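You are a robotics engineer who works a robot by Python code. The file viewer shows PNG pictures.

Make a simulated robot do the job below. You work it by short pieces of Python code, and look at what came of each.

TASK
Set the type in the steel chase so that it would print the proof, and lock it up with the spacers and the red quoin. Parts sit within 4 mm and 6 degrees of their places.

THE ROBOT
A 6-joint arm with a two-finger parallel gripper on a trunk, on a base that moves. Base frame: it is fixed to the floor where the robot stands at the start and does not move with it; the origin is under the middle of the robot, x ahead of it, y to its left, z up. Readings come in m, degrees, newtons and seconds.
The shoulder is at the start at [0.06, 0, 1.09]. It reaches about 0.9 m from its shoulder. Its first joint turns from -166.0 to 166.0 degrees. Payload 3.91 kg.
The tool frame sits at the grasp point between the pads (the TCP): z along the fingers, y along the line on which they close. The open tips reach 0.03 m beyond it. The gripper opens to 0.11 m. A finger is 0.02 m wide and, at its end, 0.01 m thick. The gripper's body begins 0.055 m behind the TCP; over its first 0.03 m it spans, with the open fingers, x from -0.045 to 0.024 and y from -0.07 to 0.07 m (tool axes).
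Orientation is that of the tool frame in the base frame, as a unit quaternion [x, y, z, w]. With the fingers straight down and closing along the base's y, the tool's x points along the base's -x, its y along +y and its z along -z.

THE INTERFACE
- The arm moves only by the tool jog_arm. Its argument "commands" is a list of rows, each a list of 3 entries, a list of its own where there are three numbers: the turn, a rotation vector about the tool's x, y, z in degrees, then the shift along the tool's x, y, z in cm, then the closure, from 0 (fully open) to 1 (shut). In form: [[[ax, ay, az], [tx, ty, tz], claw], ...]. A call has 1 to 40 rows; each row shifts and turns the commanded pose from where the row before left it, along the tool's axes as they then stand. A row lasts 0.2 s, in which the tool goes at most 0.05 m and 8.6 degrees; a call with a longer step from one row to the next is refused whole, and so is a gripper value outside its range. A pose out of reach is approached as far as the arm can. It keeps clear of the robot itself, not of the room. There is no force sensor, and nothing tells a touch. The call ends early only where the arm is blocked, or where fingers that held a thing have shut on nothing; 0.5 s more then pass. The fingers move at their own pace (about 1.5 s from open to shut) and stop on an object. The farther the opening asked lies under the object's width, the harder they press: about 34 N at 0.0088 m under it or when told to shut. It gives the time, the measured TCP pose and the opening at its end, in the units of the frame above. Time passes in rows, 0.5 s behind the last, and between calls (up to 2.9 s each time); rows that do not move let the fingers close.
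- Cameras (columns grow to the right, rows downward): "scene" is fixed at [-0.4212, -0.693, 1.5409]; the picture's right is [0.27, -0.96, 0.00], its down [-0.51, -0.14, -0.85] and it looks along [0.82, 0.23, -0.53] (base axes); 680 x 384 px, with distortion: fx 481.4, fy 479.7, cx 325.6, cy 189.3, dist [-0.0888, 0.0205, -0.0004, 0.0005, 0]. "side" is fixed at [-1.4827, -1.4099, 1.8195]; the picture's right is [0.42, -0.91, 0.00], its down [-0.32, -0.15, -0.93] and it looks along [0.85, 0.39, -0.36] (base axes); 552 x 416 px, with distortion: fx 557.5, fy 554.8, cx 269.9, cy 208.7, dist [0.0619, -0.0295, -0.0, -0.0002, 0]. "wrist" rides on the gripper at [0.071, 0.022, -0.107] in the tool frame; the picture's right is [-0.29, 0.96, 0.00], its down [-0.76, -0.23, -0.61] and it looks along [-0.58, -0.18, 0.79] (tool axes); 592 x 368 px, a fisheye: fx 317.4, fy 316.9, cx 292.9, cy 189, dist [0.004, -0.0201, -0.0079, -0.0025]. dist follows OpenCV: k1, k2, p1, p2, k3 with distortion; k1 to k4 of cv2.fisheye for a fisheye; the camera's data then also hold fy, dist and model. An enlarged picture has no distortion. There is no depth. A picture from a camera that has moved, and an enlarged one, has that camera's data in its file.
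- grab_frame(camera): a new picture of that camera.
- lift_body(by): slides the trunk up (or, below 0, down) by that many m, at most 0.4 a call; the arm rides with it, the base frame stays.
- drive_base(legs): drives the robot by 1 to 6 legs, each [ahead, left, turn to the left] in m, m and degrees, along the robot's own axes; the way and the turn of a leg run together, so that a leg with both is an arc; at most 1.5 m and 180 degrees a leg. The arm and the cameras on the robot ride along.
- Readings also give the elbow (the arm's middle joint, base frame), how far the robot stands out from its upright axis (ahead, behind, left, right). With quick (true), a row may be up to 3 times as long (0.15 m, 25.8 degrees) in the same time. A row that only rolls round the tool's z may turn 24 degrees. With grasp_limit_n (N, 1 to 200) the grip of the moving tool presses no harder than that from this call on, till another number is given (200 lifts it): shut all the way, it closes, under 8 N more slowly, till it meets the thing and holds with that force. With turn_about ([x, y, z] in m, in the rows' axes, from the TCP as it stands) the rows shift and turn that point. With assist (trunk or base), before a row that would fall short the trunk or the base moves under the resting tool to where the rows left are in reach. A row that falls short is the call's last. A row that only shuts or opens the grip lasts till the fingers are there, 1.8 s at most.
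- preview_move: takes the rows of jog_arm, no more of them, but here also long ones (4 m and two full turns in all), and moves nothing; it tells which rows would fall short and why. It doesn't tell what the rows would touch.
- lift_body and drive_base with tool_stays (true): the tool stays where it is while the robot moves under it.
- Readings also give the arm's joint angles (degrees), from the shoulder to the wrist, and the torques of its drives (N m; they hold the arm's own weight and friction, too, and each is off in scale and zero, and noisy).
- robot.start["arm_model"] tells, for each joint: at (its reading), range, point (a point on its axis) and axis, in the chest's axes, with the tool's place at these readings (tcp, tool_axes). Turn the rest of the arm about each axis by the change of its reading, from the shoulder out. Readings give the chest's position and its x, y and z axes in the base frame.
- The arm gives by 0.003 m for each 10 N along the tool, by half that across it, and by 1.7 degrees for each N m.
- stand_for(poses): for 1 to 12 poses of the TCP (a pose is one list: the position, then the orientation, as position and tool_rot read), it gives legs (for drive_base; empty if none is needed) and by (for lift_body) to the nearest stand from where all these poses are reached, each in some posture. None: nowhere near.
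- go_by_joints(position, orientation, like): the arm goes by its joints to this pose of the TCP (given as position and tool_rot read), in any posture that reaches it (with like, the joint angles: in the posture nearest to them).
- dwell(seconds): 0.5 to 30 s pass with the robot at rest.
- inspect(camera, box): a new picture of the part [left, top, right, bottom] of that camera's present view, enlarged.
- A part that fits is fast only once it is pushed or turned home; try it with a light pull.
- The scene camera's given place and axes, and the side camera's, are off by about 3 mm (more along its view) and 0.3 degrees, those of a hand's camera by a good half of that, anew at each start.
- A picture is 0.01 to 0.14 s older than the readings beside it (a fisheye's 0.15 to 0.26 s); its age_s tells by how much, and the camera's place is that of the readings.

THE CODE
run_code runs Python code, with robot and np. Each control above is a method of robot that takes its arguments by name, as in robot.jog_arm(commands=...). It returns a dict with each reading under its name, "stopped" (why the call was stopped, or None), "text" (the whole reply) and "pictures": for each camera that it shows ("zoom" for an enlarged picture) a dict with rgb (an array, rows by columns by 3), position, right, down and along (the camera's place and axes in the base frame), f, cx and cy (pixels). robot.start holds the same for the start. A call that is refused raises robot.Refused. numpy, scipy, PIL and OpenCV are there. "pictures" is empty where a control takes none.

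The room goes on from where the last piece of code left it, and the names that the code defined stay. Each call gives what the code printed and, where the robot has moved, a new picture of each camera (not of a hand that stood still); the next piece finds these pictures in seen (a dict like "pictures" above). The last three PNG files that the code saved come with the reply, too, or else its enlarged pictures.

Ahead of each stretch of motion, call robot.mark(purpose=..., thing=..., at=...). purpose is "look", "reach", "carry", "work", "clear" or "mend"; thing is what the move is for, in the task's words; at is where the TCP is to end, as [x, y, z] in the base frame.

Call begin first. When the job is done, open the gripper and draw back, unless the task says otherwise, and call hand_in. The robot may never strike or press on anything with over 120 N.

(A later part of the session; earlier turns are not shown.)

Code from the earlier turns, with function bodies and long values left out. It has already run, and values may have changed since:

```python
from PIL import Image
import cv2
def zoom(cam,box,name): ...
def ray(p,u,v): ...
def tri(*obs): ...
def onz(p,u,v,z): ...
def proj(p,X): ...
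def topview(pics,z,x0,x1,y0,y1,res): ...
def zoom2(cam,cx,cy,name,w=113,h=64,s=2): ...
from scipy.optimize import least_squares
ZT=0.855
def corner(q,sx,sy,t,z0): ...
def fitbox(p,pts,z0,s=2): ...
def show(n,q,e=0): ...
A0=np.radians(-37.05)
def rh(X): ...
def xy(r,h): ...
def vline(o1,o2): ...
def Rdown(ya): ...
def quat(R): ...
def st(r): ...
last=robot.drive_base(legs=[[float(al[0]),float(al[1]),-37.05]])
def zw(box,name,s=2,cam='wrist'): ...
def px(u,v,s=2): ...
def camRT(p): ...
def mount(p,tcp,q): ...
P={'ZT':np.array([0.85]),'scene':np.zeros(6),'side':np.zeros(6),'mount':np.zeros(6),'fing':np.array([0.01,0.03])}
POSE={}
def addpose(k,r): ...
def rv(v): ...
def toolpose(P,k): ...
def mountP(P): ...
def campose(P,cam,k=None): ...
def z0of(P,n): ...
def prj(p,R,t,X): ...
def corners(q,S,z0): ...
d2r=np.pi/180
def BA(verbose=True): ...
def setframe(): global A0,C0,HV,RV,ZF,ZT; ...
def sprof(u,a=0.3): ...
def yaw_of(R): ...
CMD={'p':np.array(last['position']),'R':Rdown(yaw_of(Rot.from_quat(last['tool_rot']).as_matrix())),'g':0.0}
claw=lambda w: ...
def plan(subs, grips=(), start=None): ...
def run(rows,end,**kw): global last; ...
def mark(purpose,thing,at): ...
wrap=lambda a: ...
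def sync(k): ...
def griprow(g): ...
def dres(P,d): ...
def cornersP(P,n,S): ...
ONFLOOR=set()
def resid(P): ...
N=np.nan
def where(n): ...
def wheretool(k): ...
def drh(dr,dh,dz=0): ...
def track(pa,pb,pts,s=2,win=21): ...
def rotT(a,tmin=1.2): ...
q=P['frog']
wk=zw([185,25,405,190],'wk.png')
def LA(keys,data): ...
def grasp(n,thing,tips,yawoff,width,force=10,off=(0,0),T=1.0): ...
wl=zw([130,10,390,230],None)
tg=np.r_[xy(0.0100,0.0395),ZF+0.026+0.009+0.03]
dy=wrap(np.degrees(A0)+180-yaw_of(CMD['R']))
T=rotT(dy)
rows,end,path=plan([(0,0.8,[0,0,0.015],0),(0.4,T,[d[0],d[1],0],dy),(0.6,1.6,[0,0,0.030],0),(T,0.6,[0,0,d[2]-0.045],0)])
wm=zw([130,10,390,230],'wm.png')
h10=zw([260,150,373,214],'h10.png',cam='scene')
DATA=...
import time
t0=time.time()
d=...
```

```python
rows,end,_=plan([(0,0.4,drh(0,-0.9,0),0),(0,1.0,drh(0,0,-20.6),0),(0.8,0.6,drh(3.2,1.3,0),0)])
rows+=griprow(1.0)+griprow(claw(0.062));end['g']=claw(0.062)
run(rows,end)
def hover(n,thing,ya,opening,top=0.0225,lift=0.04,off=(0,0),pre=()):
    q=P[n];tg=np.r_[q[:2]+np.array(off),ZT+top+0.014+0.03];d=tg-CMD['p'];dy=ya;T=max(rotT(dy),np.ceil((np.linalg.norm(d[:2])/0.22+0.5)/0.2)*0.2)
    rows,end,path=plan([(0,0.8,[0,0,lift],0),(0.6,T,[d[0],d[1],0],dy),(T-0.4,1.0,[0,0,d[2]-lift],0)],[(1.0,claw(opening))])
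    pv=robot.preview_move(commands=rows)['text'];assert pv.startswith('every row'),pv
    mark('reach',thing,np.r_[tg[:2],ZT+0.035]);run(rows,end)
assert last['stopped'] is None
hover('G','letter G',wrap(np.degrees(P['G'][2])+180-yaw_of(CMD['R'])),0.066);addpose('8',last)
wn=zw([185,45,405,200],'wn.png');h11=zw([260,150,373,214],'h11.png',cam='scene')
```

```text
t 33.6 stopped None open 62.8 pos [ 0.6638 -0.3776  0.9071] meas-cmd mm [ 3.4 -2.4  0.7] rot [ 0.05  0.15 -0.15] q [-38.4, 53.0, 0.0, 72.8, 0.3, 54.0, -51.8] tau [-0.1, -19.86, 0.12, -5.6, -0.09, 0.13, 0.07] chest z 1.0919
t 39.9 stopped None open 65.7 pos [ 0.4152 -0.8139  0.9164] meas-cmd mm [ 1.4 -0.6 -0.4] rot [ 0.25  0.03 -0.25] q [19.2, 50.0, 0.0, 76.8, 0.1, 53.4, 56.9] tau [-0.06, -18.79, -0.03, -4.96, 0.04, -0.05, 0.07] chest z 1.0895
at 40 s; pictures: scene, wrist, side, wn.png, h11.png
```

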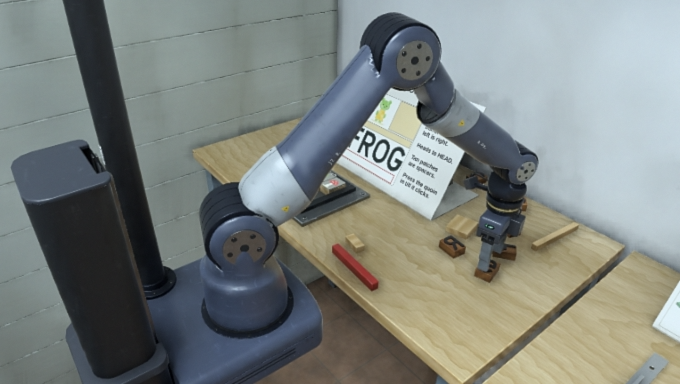

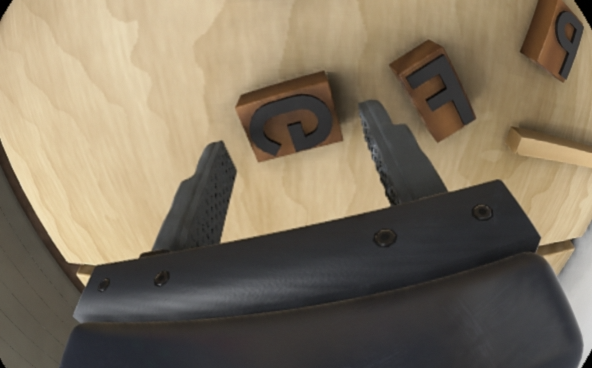

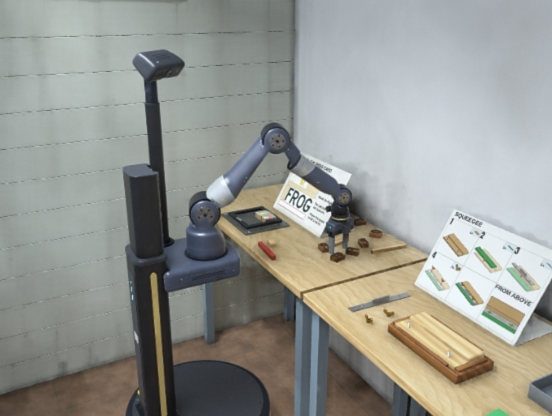

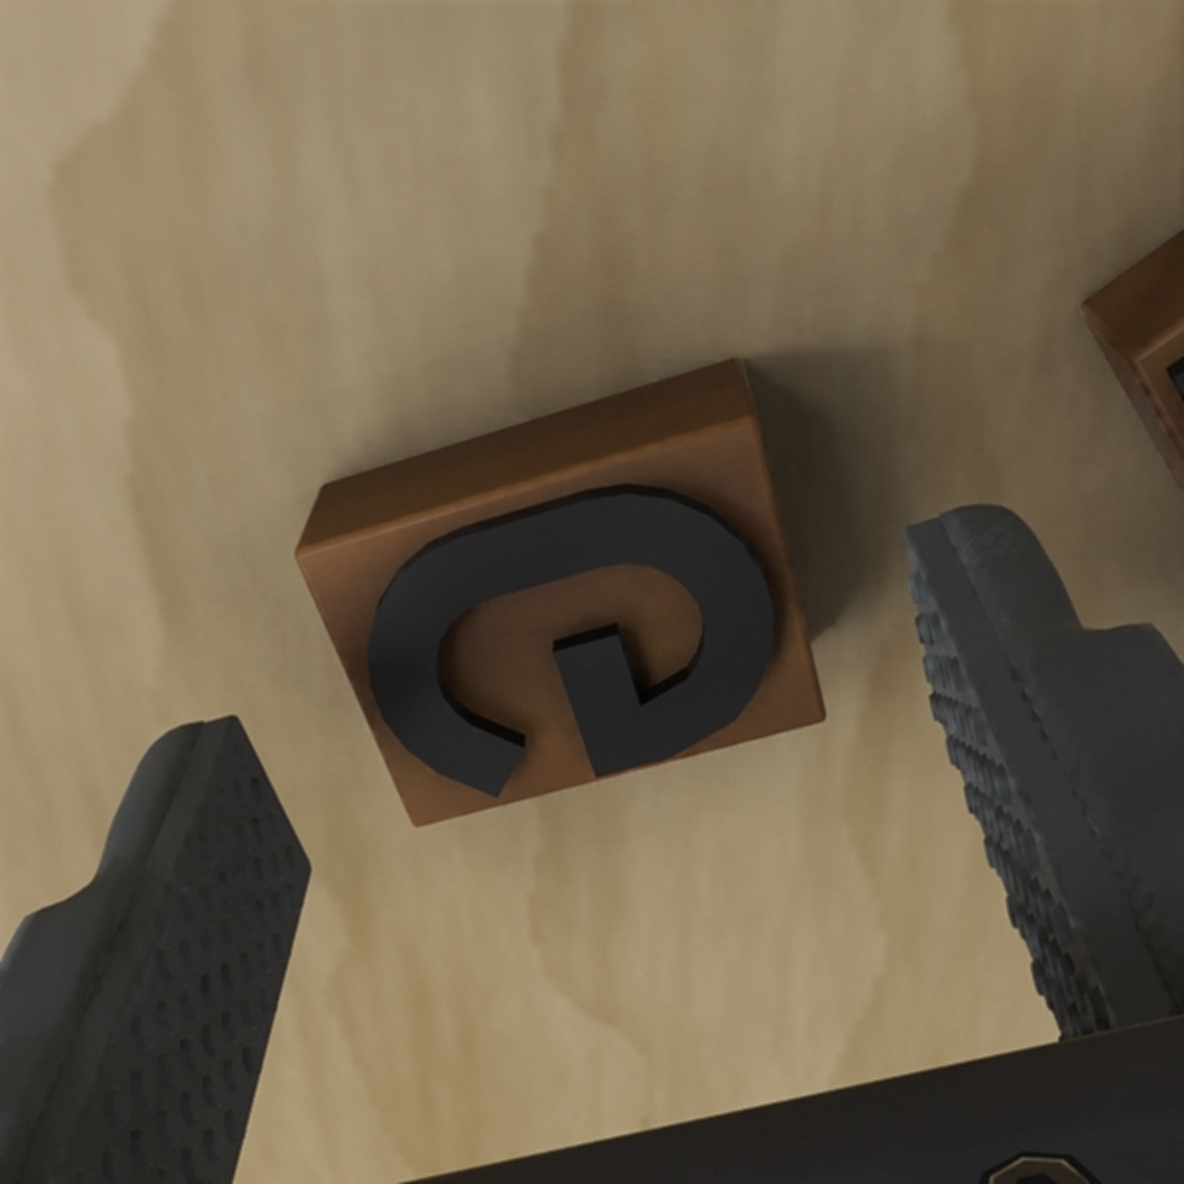

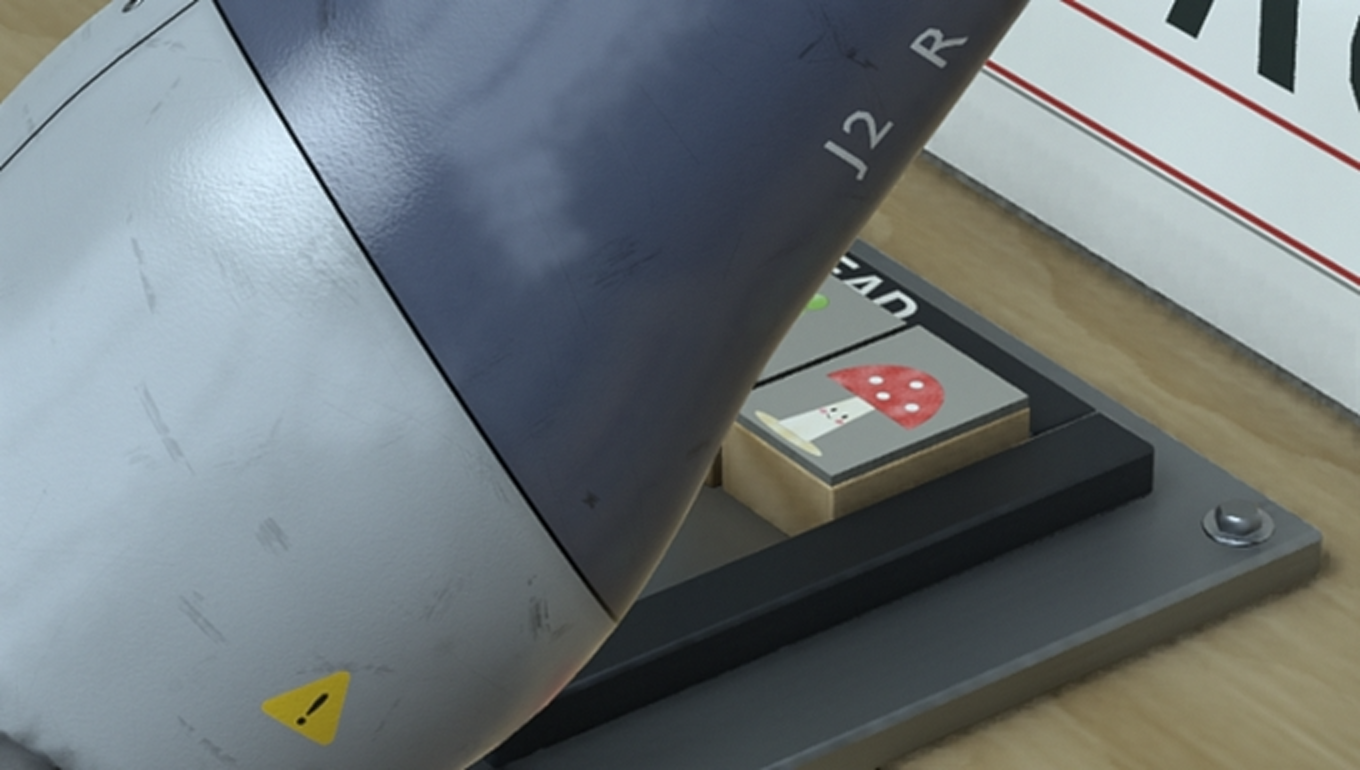

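```python
LA(['pose_8'],[(wn,'wrist','8','G',[(1,1,1,295,553),(1,-1,1,757,415),(-1,-1,1,827,719),(-1,1,1,415,828),(1,1,0,323,485),(1,-1,0,742,356)],2),
(wn,'wrist','8','F',[(-1,1,0,1082,303)],2)])
print('true-cmd',(toolpose(P,'8')[1]-CMD['p'])*1e3)
sync('8')
grasp('G','letter G',0.004,180,0.0492)
def carry(thing,r,h,zb,tips,dy,lift=0.048,pre=0.4,extra=()):
    tg=np.r_[xy(r/1e3,h/1e3),ZF+(zb+tips)/1e3+0.03];d=tg-CMD['p'];T=max(rotT(dy),np.ceil((np.linalg.norm(d[:2])/0.2+0.5)/0.2)*0.2)
    rows,end,path=plan([(0,1.0,[0,0,lift],0),(pre+0.2,T,[d[0],d[1],0],dy),(T+pre-0.2,0.6,[0,0,d[2]-lift],0)]+list(extra))
    pv=robot.preview_move(commands=rows)['text'];assert pv.startswith('every row'),pv
    mark('carry',thing,tg-[0,0,zb/1e3]);run(rows,end)
carry('letter G',-61.0,-26.2,17,4,(np.degrees(A0)+180-yaw_of(CMD['R']))%360);addpose('9',last)
wo=zw([130,0,430,220],'wo.png');h12=zw([260,150,373,214],'h12.png',cam='scene')
```

```text
rms 0.63 max 1.25
true-cmd [ 1.2587 -1.1077 -1.0659]
true-cmd [ 1.2587 -1.1077 -1.0659] yaw -0.2465043694007818
t 42.5 stopped None open 49.7 pos [ 0.415  -0.8123  0.8855] meas-cmd mm [1.2 1.  1.2] rot [ 0.03  0.16 -0.09] q [19.2, 53.1, 0.0, 77.7, -0.2, 49.4, 57.1] tau [-0.29, -18.34, 0.12, -5.0, 0.09, -0.07, 0.1] chest z 1.0895
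t 48.9 stopped None open 49.6 pos [ 0.6543 -0.2775  0.9117] meas-cmd mm [ 1.9 -1.5 -1.1] rot [ 0.1   0.05 -0.19] q [-49.4, 52.7, 0.0, 72.2, 0.0, 55.1, -40.6] tau [0.96, -20.83, 0.14, -5.31, 0.03, -0.01, -0.05] chest z 1.0894
at 49 s; pictures: scene, wrist, side, wo.png, h12.png
```

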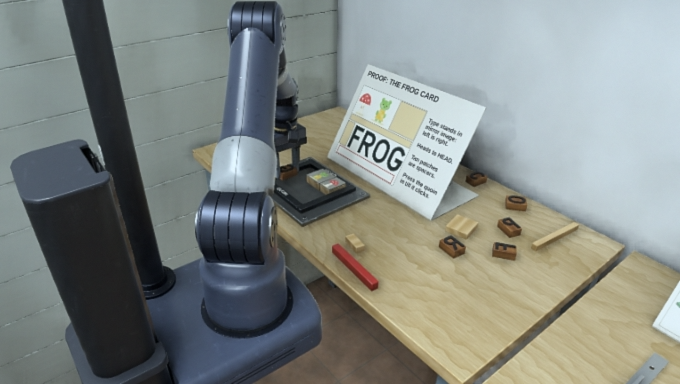

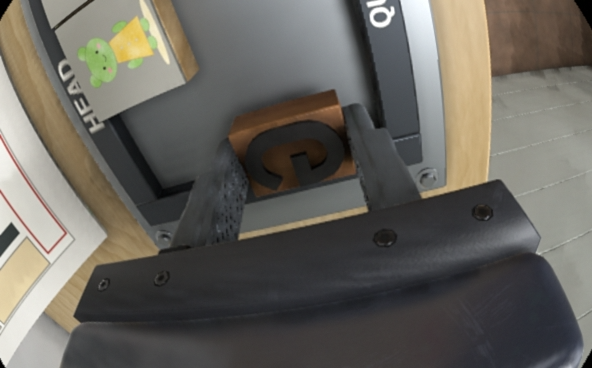

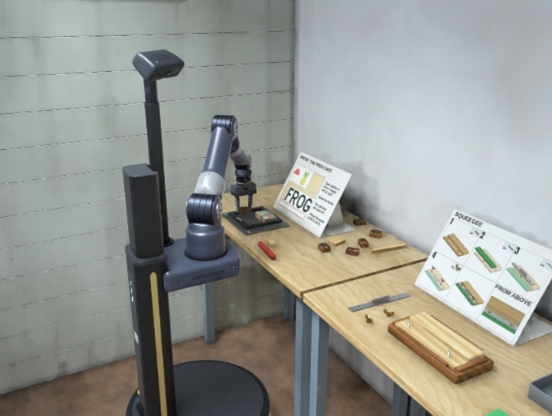

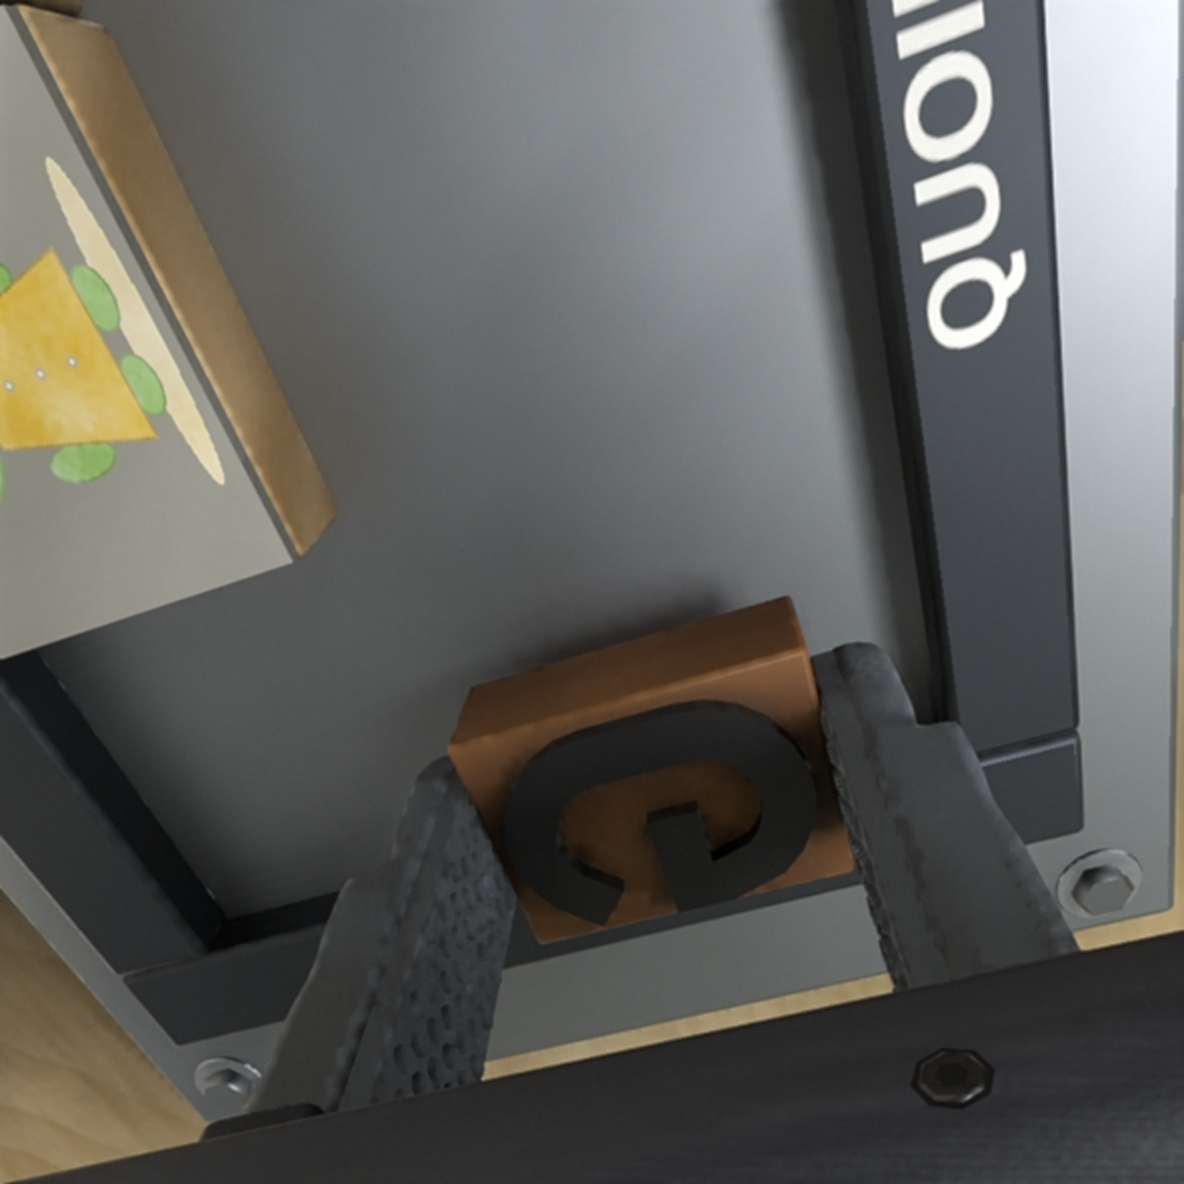

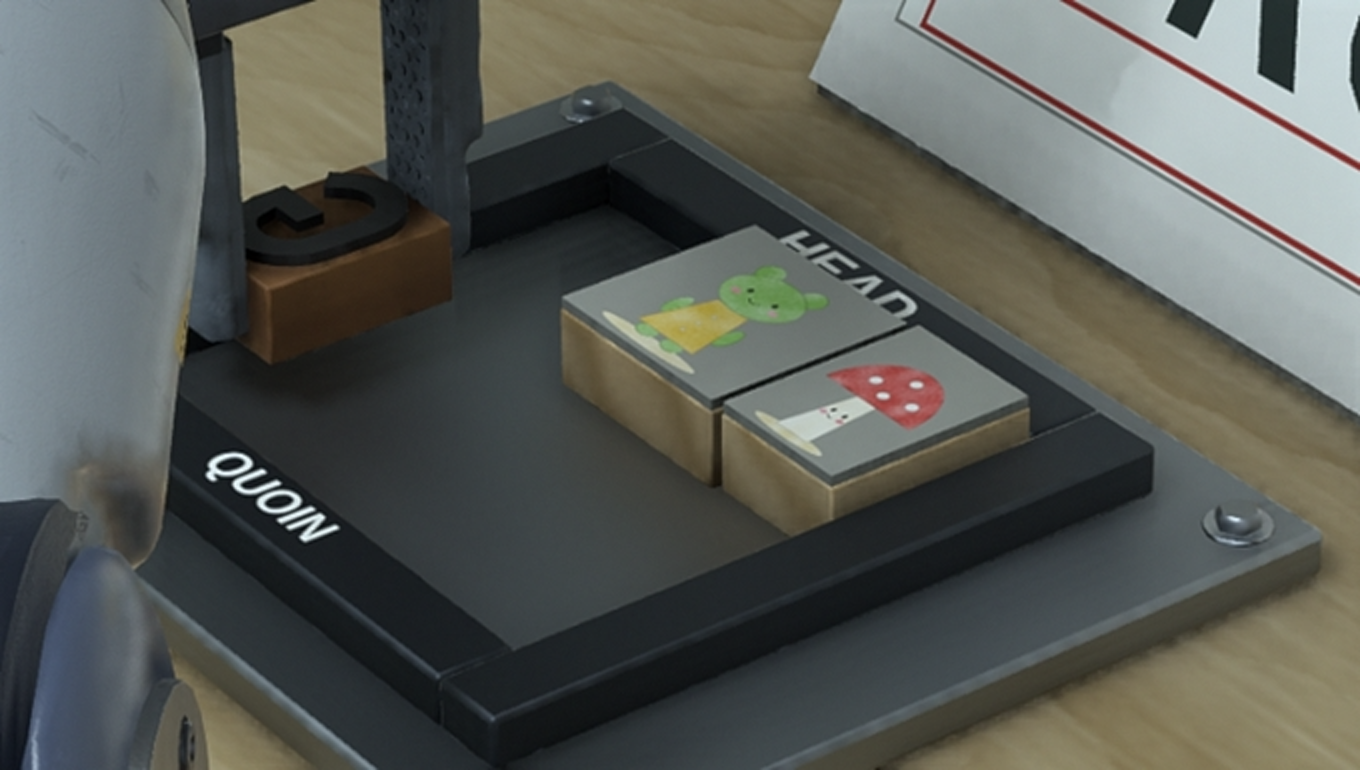

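```python
P['frog@9']=np.r_[xy(0.01,0.04),A0,ZF];ONFLOOR.add('frog@9');P['G@9']=np.r_[xy(-0.061,-0.026),A0,ZF+0.017]
DATA+=[(wo,'wrist','9','frog@9',[(-1,-1,1,293,562),(-1,-1,0,337,517),(1,-1,0,108,26)],2),
(wo,'wrist','9','G@9',[(1,1,1,447,746),(1,-1,1,808,647),(-1,1,1,540,945),(1,1,0,470,689),(1,-1,0,791,595)],2),
(wo,'wrist','9','outer',[(-1,1,1,175,1046),(-1,-1,1,1084,831),(N,-1,1,1045,5)],2),
(wo,'wrist','9','inner',[(-1,1,0,226,920),(N,1,0,42,655),(N,-1,0,835,5),(N,-1,0,923,630)],2),
(wo,'wrist','9','plate',[(-1,-1,1,1174,908)],2),
(h12,'scene','9','frog@9',[(-1,-1,1,563,298),(1,-1,1,713,401),(1,1,1,909,322),(-1,1,1,755,225),(-1,-1,0,562,382),(1,-1,0,713,488)],2),
(h12,'scene','9','G@9',[(1,-1,1,270,288),(1,1,1,451,223),(1,-1,0,272,364),(1,1,0,452,299)],2)]
BA(False);setframe()
for n in('mush@7','frog@9','G@9'):where(n)
wheretool('9');[show(n,P[n]) for n in('inner','mush','frog','G','square','long')];print(P['mount'])
print(rh(CMD['p'])*1e3,ZF,ZT)
for d in DATA[-7:]:print(d[3],dres(P,d))
```

```text
mush@7 r,h [60.1 42.1] yaw 0.39 bottom over floor -0.0
frog@9 r,h [10.1 40.3] yaw 0.0 bottom over floor 0.0
G@9 r,h [-61.8 -24.8] yaw -0.29 bottom over floor 15.6
tips r,h [-61.2 -24.8] over floor 21.2 yaw 179.93
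inner   x 0.6366 y -0.3406 head -37.1  w 160.9 l 139.7 h 12.7  err 0.00
mush    x 0.5526 y -0.5334 head -88.4  w 39.8 l 55.6 h 22.3  err 0.00
frog    x 0.2770 y -0.7674 head -172.5  w 57.6 l 55.5 h 22.6  err 0.00
G       x 0.4137 y -0.8134 head 156.6  w 35.3 l 49.3 h 19.6  err 0.00
square  x 0.5631 y -0.7546 head -23.1  w 55.1 l 61.6 h 14.7  err 0.00
long    x 0.5818 y -0.9740 head 46.5  w 158.8 l 13.6 h 15.1  err 0.00
[ 0.0006  0.0013 -0.0013 -0.0009  0.0001  0.0036]
[-61.0253 -26.3509 912.802 ] 0.8616494163193529 0.8501117382655742
frog@9 [ 0.1073  0.7747  1.8538 -0.2352 -1.4856  0.2548]
G@9 [ 0.8676  1.2912 -0.6391  0.4722  0.2084 -1.2714 -0.3316 -1.5233 -0.7016 -0.4568]
outer [-0.5795  1.5988 -0.3112  0.3004 -0.1678  0.    ]
inner [ 0.2464 -1.7984 -0.4234  0.      1.0385  0.      0.9611  0.    ]
plate [0.7498 0.4479]
frog@9 [ 0.231  -0.1505 -0.3882 -0.6337 -1.4235  1.8128  0.5618  0.8469  1.406   0.6751  0.1409 -0.0274]
G@9 [-1.7999  0.2344 -0.7681  0.1617  0.2131 -0.5272  0.8138 -1.4184]
at 49 s; pictures: none, as the robot has not moved
```

```python
from scipy.ndimage import map_coordinates,gaussian_filter1d
def boxof(n):
    if '@' in n: q=np.r_[P[n][:3],P[n.split('@')[0]][3:]];z0=P[n][3]
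    else: q=P[n];z0=z0of(P,n)
    a=q[2];R=np.array([[np.sin(a),np.cos(a),0],[-np.cos(a),np.sin(a),0],[0,0,1]])
    return R,np.r_[q[:2],z0+q[5]/2],q[3:]/2
def hit(o,X,box,m):
    R,c,hs=box;a=(o-c)@R;b=(X-c)@R;d=b-a;d[np.abs(d)<1e-12]=1e-12
    t1=(-(hs+m)-a)/d;t2=((hs+m)-a)/d
    tn=np.minimum(t1,t2).max(1);tf=np.maximum(t1,t2).min(1);return (tn<tf)&(tn<1)&(tf>0)
def occl(k,parts):
    R,t=toolpose(P,k);w=POSE[k][2]/2;O={}
    for s in(1,-1):O['f%d'%s]=(R,t+R@[0,s*(w+0.007),-0.0125],np.array([.011,.007,.0425]))
    O['body']=(R,t+R@[-0.01,0,-0.085],np.array([.035,.07,.031]))
    Ri,ci,hi=boxof('inner');ho=boxof('outer')[2]
    for s in(1,-1):
        O['wr%d'%s]=(Ri,ci+Ri@[s*(hi[0]+ho[0])/2,0,0],np.array([(ho[0]-hi[0])/2,ho[1],hi[2]]))
        O['wh%d'%s]=(Ri,ci+Ri@[0,s*(hi[1]+ho[1])/2,0],np.array([hi[0],(ho[1]-hi[1])/2,hi[2]]))
    for n in parts:
        O[n]=boxof(n)
        if n.split('@')[0] in 'GORFP': Rb,c,h=O[n];O['gl'+n]=(Rb,c+[0,0,h[2]+0.0015],np.array([h[0]-.002,h[1]-.003,.0015]))
    return O
def edges(p,cam,k,n,parts,search,step=0.004):
    Rc,tc=campose(P,cam,k);R,c,hs=boxof(n);a=(tc-c)@R;O=occl(k,parts);img=p['rgb'].astype(float);out=[]
    L=np.log(img+12)
    for ax in(0,1):
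        for s in(1,-1):
            facing=s*a[ax]>hs[ax]
            if n=='inner':facing=not facing
            if n=='plate' and facing:continue
            if abs(s*a[ax]-hs[ax])<0.006:continue
            top=0 if facing else 1
            m=max(4,int(2*hs[1-ax]/step));S=np.zeros((m,3));S[:,ax]=s;S[:,1-ax]=np.linspace(-1,1,m+2)[1:-1];S[:,2]=top
            X=cornersP(P,n,S);ok=np.ones(m,bool)
            for kk,b in O.items():
                if kk==n or (n in('inner','outer') and kk==('wr%d' if ax==0 else 'wh%d')%s):continue
                ok&=~hit(tc,X,b,0.0012 if kk[0]!='w' else 0.0002)
            uv=prj(p,Rc,tc,X);dep=((X-tc)@Rc)[:,2]
            if (dep<0.02).any():continue
            tv=uv[-1]-uv[0];tv/=np.linalg.norm(tv);nv=np.array([-tv[1],tv[0]])
            for i in np.where(ok)[0]:
                w=max(2.5,search*p['f']/dep[i]);ss=np.arange(-w-2,w+2.01,0.25)
                G=uv[i]+ss[:,None,None]*nv+np.arange(-3,4)[None,:,None]*tv
                if G.min()<0 or G[...,0].max()>img.shape[1]-1 or G[...,1].max()>img.shape[0]-1:continue
                pr=np.stack([map_coordinates(img[...,ch],[G[...,1],G[...,0]],order=1).mean(1) for ch in range(3)],1)
                g=np.linalg.norm(gaussian_filter1d(pr,3,axis=0,order=1),axis=1)[8:-8]*4;j=g.argmax()
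                if g[j]<4 or j in(0,len(g)-1):continue
                e=uv[i]+ss[8+j]*nv;Sx=S[i].copy();Sx[1-ax]=np.nan;out.append((*Sx,*e))
    return (p,cam,k,n,out,1) if out else None
def overlay(p,cam,k,names,data,name,s=2):
    im=cv2.resize(p['rgb'],None,fx=s,fy=s,interpolation=cv2.INTER_CUBIC);Rc,tc=campose(P,cam,k)
    im=(255*(im/255.)**0.75).astype(np.uint8)
    for n in names:
        for top in((1,0) if n=='inner' else (1,)):
            X=cornersP(P,n,[(1,1,top),(1,-1,top),(-1,-1,top),(-1,1,top)])
            if (((X-tc)@Rc)[:,2]<0.02).any():continue
            uv=(prj(p,Rc,tc,X)+.5)*s-.5;cv2.polylines(im,[np.int32(uv*16)],True,(0,255,255) if top else (255,0,255),1,cv2.LINE_AA,4)
    for d in data:
        if d[0] is p:
            for q in d[4]:cv2.circle(im,(int(round((q[3]+.5)/d[5]*s-.5)),int(round((q[4]+.5)/d[5]*s-.5))),2,(255,0,0),-1)
    Image.fromarray(im).save(name)
def auto(pics,k,fixed,free,parts,searches=(0.003,0.0012,0.0006),name='ov.png'):
    for i,sr in enumerate(searches):
        data=[d for p,cam in pics for n in fixed+free for d in [edges(p,cam,k,n,parts,sr)] if d]
        n0=len(DATA);LA(['pose_'+k]+free,data);del DATA[n0:]
    print({d[3]:len(d[4]) for d in data})
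    if name:overlay(*pics[0],k,list(dict.fromkeys(fixed+free+parts)),data,name)
    return data
def ride(n_from,k_from,n_to,k_to):
    Ra,ta=toolpose(P,k_from);Rb,tb=toolpose(P,k_to);q=P[n_from]
    X=tb+Rb@(Ra.T@(np.r_[q[:2],q[3]]-ta));P[n_to]=np.r_[X[:2],q[2]+np.radians(wrap(yaw_of(Rb)-yaw_of(Ra))),X[2]]
rows,end,_=plan([(0,0.6,drh(-0.2,-1.4,0),0.25),(0,1.0,drh(0,0,-15.0),0)])
run(rows,end);addpose('10',last)
wp=zw([130,0,430,220],None)
ride('G@9','9','G@10','10');INCH=['mush@7','frog@9']
auto([(wp,'wrist')],'10',['inner','outer','plate'],[],INCH+['G@10'],name=None)
ride('G@9','9','G@10','10');where('G@10');wheretool('10')
auto([(wp,'wrist')],'10',['inner','outer','plate'],['G@10'],INCH+['G@10'],searches=(0.0007,));where('G@10');print(rh(CMD['p'])*1e3)
```

```text
t 50.2 stopped None open 49.6 pos [ 0.6526 -0.2759  0.8985] meas-cmd mm [ 1.2 -0.9  0.7] rot [0.   0.   0.07] q [-49.6, 54.2, 0.0, 72.2, 0.0, 53.6, -40.9] tau [0.22, -20.28, 0.11, -5.46, -0.01, 0.15, 0.05] chest z 1.0894
rms 1.05 max 9.02
rms 0.37 max 1.48
rms 0.35 max 1.56
{'inner': 35, 'outer': 29, 'plate': 8}
G@10 r,h [-60.8 -26.8] yaw 0.01 bottom over floor 1.8
tips r,h [-60.2 -26.8] over floor 7.5 yaw -179.77
rms 0.31 max 1.36
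{'inner': 35, 'outer': 28, 'plate': 8, 'G@10': 14}
G@10 r,h [-10.  -77.7] yaw -0.07 bottom over floor 137.5
[-61.2253 -27.7509 897.802 ]
at 50 s; pictures: scene, wrist, side, ov.png
```

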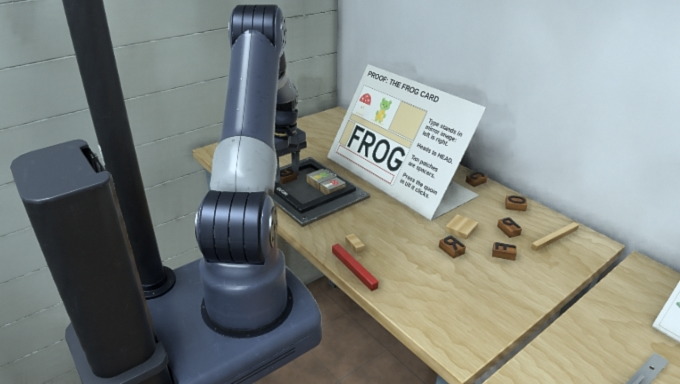

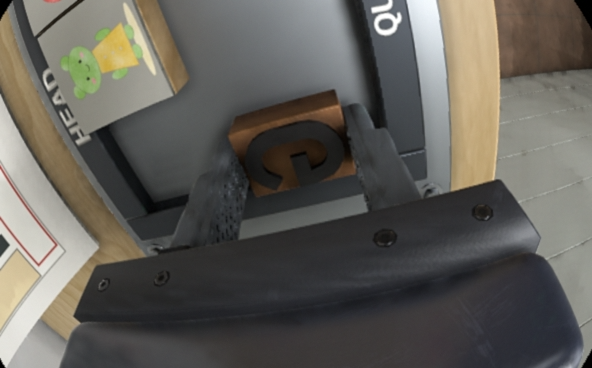

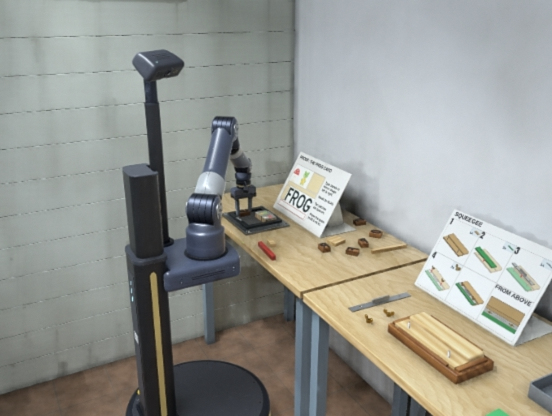

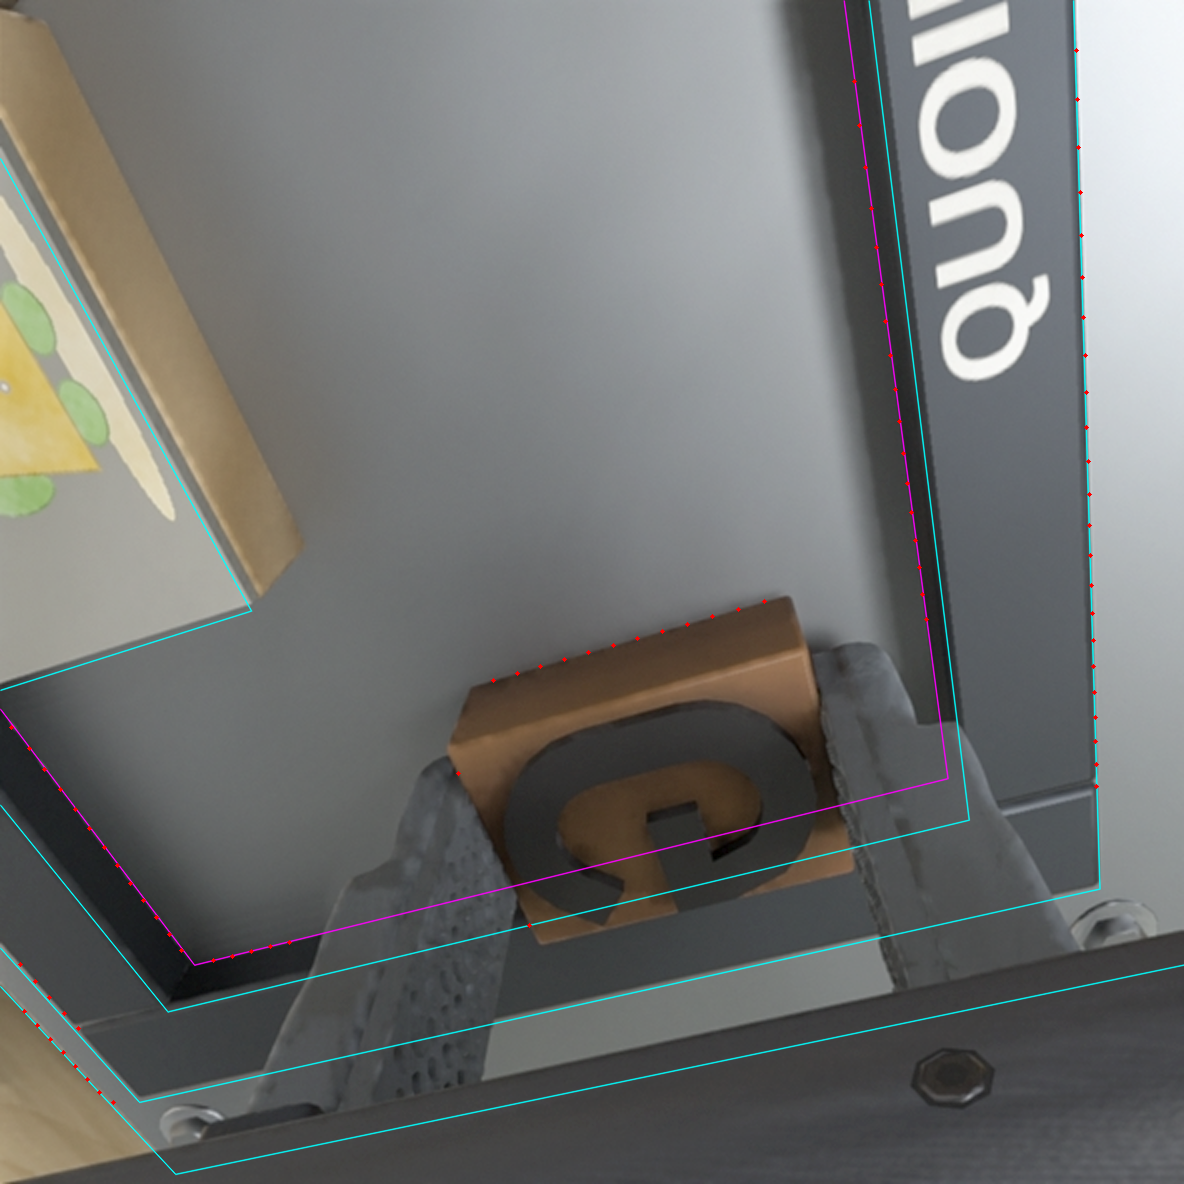

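```python
ride('G@9','9','G@10','10')
auto([(wp,'wrist')],'10',['inner','outer','plate','frog@9'],[],INCH+['G@10'],name=None,searches=(0.0012,0.0006))
ride('G@9','9','G@10','10');where('G@10');wheretool('10')
h13=zw([260,150,373,214],None,cam='scene');overlay(h13,'scene','10',['G@10','frog@9','inner'],[],'ov.png')
# can O be reached from here?
q=P['O'];tg=np.r_[q[:2],ZT+0.035]
print(np.linalg.norm(tg[:2]-xy(0.331,-0.4325+0.06-0.0)),rh(last['robot x, y, heading'][:2]),rh(tg))
Rc,tc=campose(P,'wrist','9')
pw=seen['wrist'];u=cv2.fisheye.undistortPoints(np.float64([[[499,30]],[[500,150]]]),np.array([[pw['f'],0,pw['cx']],[0,pw['fy'],pw['cy']],[0,0,1]]),np.array(pw['dist'])).reshape(-1,2)
Rc,tc=campose(P,'wrist','10')
for a in u:
    d=Rc@np.r_[a,1];print('table edge',rh(tc+d*(ZT-tc[2])/d[2]))
```

```text
rms 0.43 max 1.34
rms 0.43 max 1.59
{'inner': 36, 'outer': 34, 'plate': 8, 'frog@9': 22}
G@10 r,h [-61.1 -26.7] yaw 0.14 bottom over floor 2.2
tips r,h [-60.6 -26.7] over floor 7.8 yaw -179.64
0.7574401461712478 [ 0.3414 -0.4317] [0.3977 0.382  0.8851]
table edge [-0.032  -0.1497  0.8501]
table edge [-0.111  -0.151   0.8501]
at 50 s; pictures: ov.png
```

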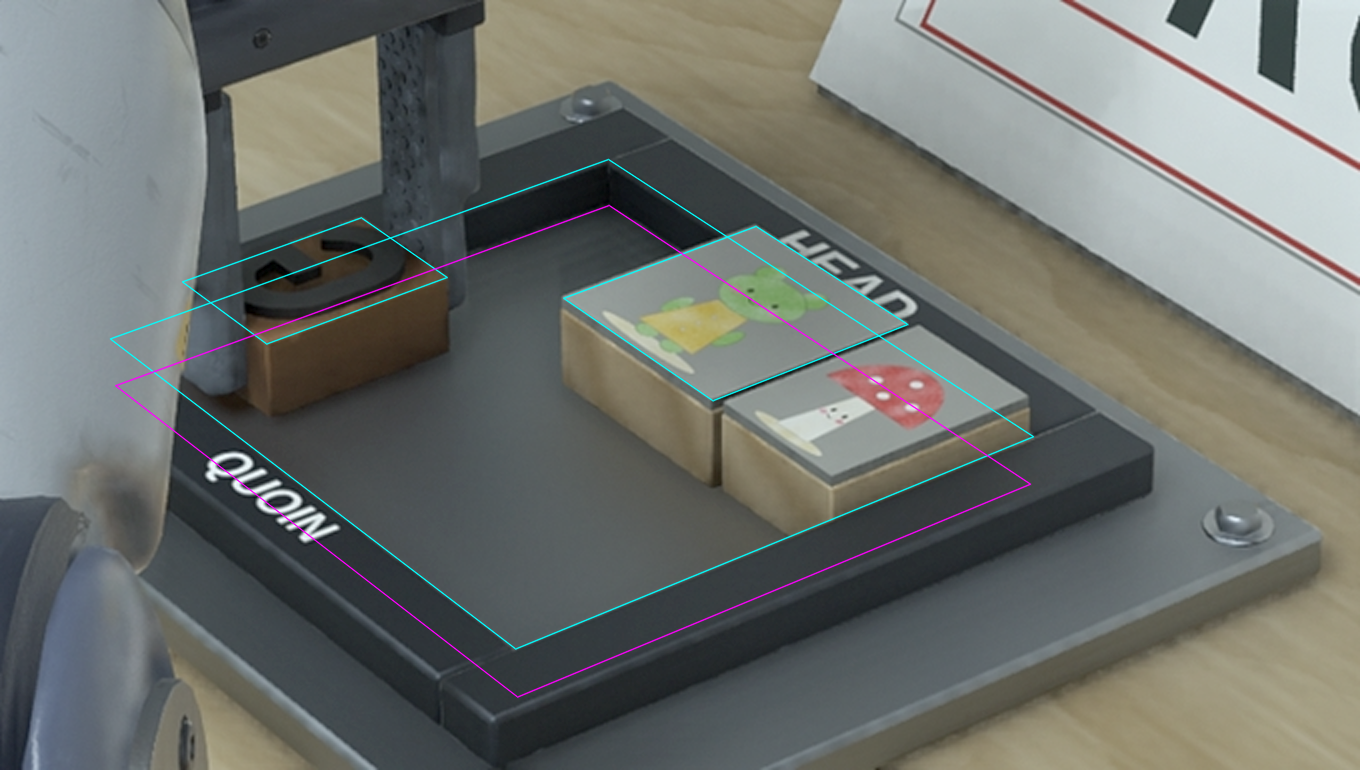

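```python
def release(adj,w,thing,dyaw=0,lift=0.05,T=0.4):
    rows,end,_=plan([(0,T,drh(*adj),dyaw)])
    rows+=griprow(1.0)+griprow(claw(w));end['g']=claw(w)
    if lift:
        r2,end,_=plan([(0,1.0,[0,0,lift],0)],start=end);rows+=r2
    run(rows,end);assert last['stopped'] is None
release((-1.5,0.5,-1.8),0.055,'letter G')
mark('reach','letter O',np.r_[P['O'][:2],ZT+0.035])
b0=np.array(last['robot x, y, heading']);p0=np.array(last['position'])
last=robot.drive_base(legs=[[0.088,0,0]]);st(last)
b1=np.array(last['robot x, y, heading'])
def basemoved(b0,b1):
    Rz=rv([0,0,np.radians(b1[2]-b0[2])]);CMD['p']=np.r_[b1[:2],0]+Rz@(CMD['p']-np.r_[b0[:2],0]);CMD['R']=Rz@CMD['R']
    print('base',rh(b1[:2]),'meas-cmd',(np.array(last['position'])-CMD['p'])*1e3)
basemoved(b0,b1)
q=P['O'];tg=np.r_[q[:2],ZT+0.0225+0.014+0.03];d=(rh(tg)-rh(CMD['p']))*1e3;dy=wrap(np.degrees(q[2])-yaw_of(CMD['R']))
rows,end,path=plan([(0,2.6,drh(d[0]+15,0),dy),(1.9,2.1,drh(0,d[1]),0),(3.2,1.0,drh(-15,0,d[2]),0)],[(0.2,claw(0.066))])
print(path);print(robot.preview_move(commands=rows)['text'])
```

```text
t 52.5 stopped None open 54.8 pos [ 0.6543 -0.2753  0.9477] meas-cmd mm [ 1.6 -1.2  1.7] rot [-0.15  0.05  0.07] q [-49.6, 49.5, 0.0, 71.0, 0.0, 59.5, -40.9] tau [0.62, -19.31, 0.08, -5.74, 0.03, 0.12, -0.03] chest z 1.0894
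{'stopped': None, 'clock': 54.0, 'position': [0.7243, -0.3284, 0.9477], 'tool_rot': [-0.448, 0.894, 0.0, -0.001], 'gripper_width': 0.0548, 'joint angles': [-49.6, 49.5, 0.0, 71.0, 0.0, 59.5, -40.9], 'joint torques': [0.05, -20.18, 0.2, -6.02, 0.0, 0.17, 0.09], 'robot x, y, heading': [0.1564, -0.4087, -37.5], 'chest position': [0.1577, -0.4049, 1.09]}
base [ 0.344  -0.3419] meas-cmd [1.0332 5.9998 1.698 ]
[[ -0.0483   0.0654   0.946  141.7747   0.5   ]
 [ -0.0214   0.0654   0.946  138.826    0.4   ]
 [  0.0211   0.0654   0.946  134.1571   0.4   ]
 [  0.0658   0.0654   0.946  129.2426   0.4   ]
 [  0.1106   0.0654   0.946  124.328    0.4   ]
 [  0.1553   0.0654   0.946  119.4134   0.4   ]
 [  0.2001   0.0654   0.946  114.4989   0.4   ]
 [  0.2448   0.0654   0.946  109.5843   0.4   ]
 [  0.2896   0.0654   0.946  104.6697   0.4   ]
 [  0.3343   0.0673   0.946   99.7552   0.4   ]
 [  0.3769   0.0832   0.946   95.0863   0.4   ]
 [  0.4037   0.1148   0.946   92.1376   0.4   ]
 [  0.4127   0.1544   0.946   91.1547   0.4   ]
 [  0.4127   0.194    0.946   91.1547   0.4   ]
 [  0.4127   0.2336   0.946   91.1547   0.4   ]
 [  0.4127   0.2732   0.946   91.1547   0.4   ]
 [  0.4115   0.3127   0.9437  91.1547   0.4   ]
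 [  0.4079   0.3503   0.9366  91.1547   0.4   ]
 [  0.4025   0.3741   0.926   91.1547   0.4   ]
 [  0.3989   0.382    0.919   91.1547   0.4   ]
 [  0.3977   0.382    0.9166  91.1547   0.4   ]]
every row is in reach
at 54 s; pictures: scene, wrist, side
```

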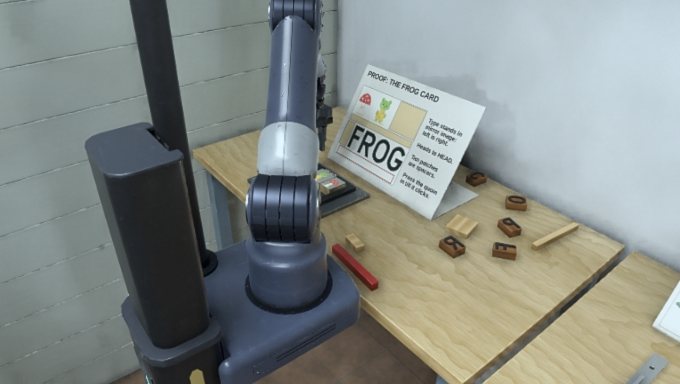

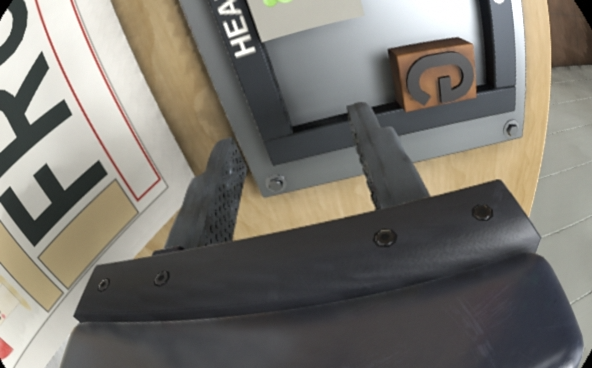

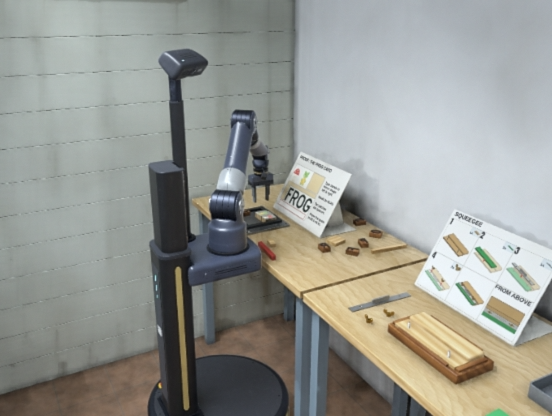

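```python
addpose('11',last);wq=zw([200,0,540,200],None)
P['G@11']=np.r_[xy(-0.0625,-0.0262),A0,ZF];ONFLOOR.add('G@11');INCH=['mush@7','frog@9','G@11'];P.pop('G@10')
dd=auto([(wq,'wrist')],'11',['inner','outer','plate','frog@9'],['G@11'],INCH);where('G@11');wheretool('11')
sync('11');CMD['R']=Rdown(yaw_of(toolpose(P,'11')[0]))
q=P['O'];tg=np.r_[q[:2],ZT+0.0225+0.014+0.03];d=(rh(tg)-rh(CMD['p']))*1e3;dy=wrap(np.degrees(q[2])-yaw_of(CMD['R']))
rows,end,path=plan([(0,2.6,drh(d[0]+15,0),dy),(1.9,2.1,drh(0,d[1]),0),(3.2,1.0,drh(-15,0,d[2]),0)],[(0.2,claw(0.066))])
assert np.linalg.norm(CMD['p']-last['position'])<0.004
run(rows,end);addpose('12',last)
wr=zw([185,45,405,200],'wr.png')
```

```text
rms 1.31 max 10.09
rms 0.56 max 2.82
rms 0.50 max 2.64
{'inner': 51, 'outer': 86, 'plate': 90, 'frog@9': 53, 'G@11': 17}
G@11 r,h [-62.2 -25.3] yaw 0.07 bottom over floor 0.0
tips r,h [-61.9  63.4] over floor 54.8 yaw -179.52
true-cmd [1.3829 4.7368 0.4211] yaw 0.6150922978157496
t 58.8 stopped None open 65.3 pos [ 0.6985 -0.8879  0.917 ] meas-cmd mm [-2.9  0.3  0.4] rot [-0.23  0.23  0.11] q [4.6, 73.7, 0.0, 28.1, -0.2, 78.1, -43.2] tau [0.3, -25.74, 0.05, -6.42, 0.02, -0.02, 0.03] chest z 1.0895
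at 59 s; pictures: scene, wrist, side, ov.png, wr.png
```

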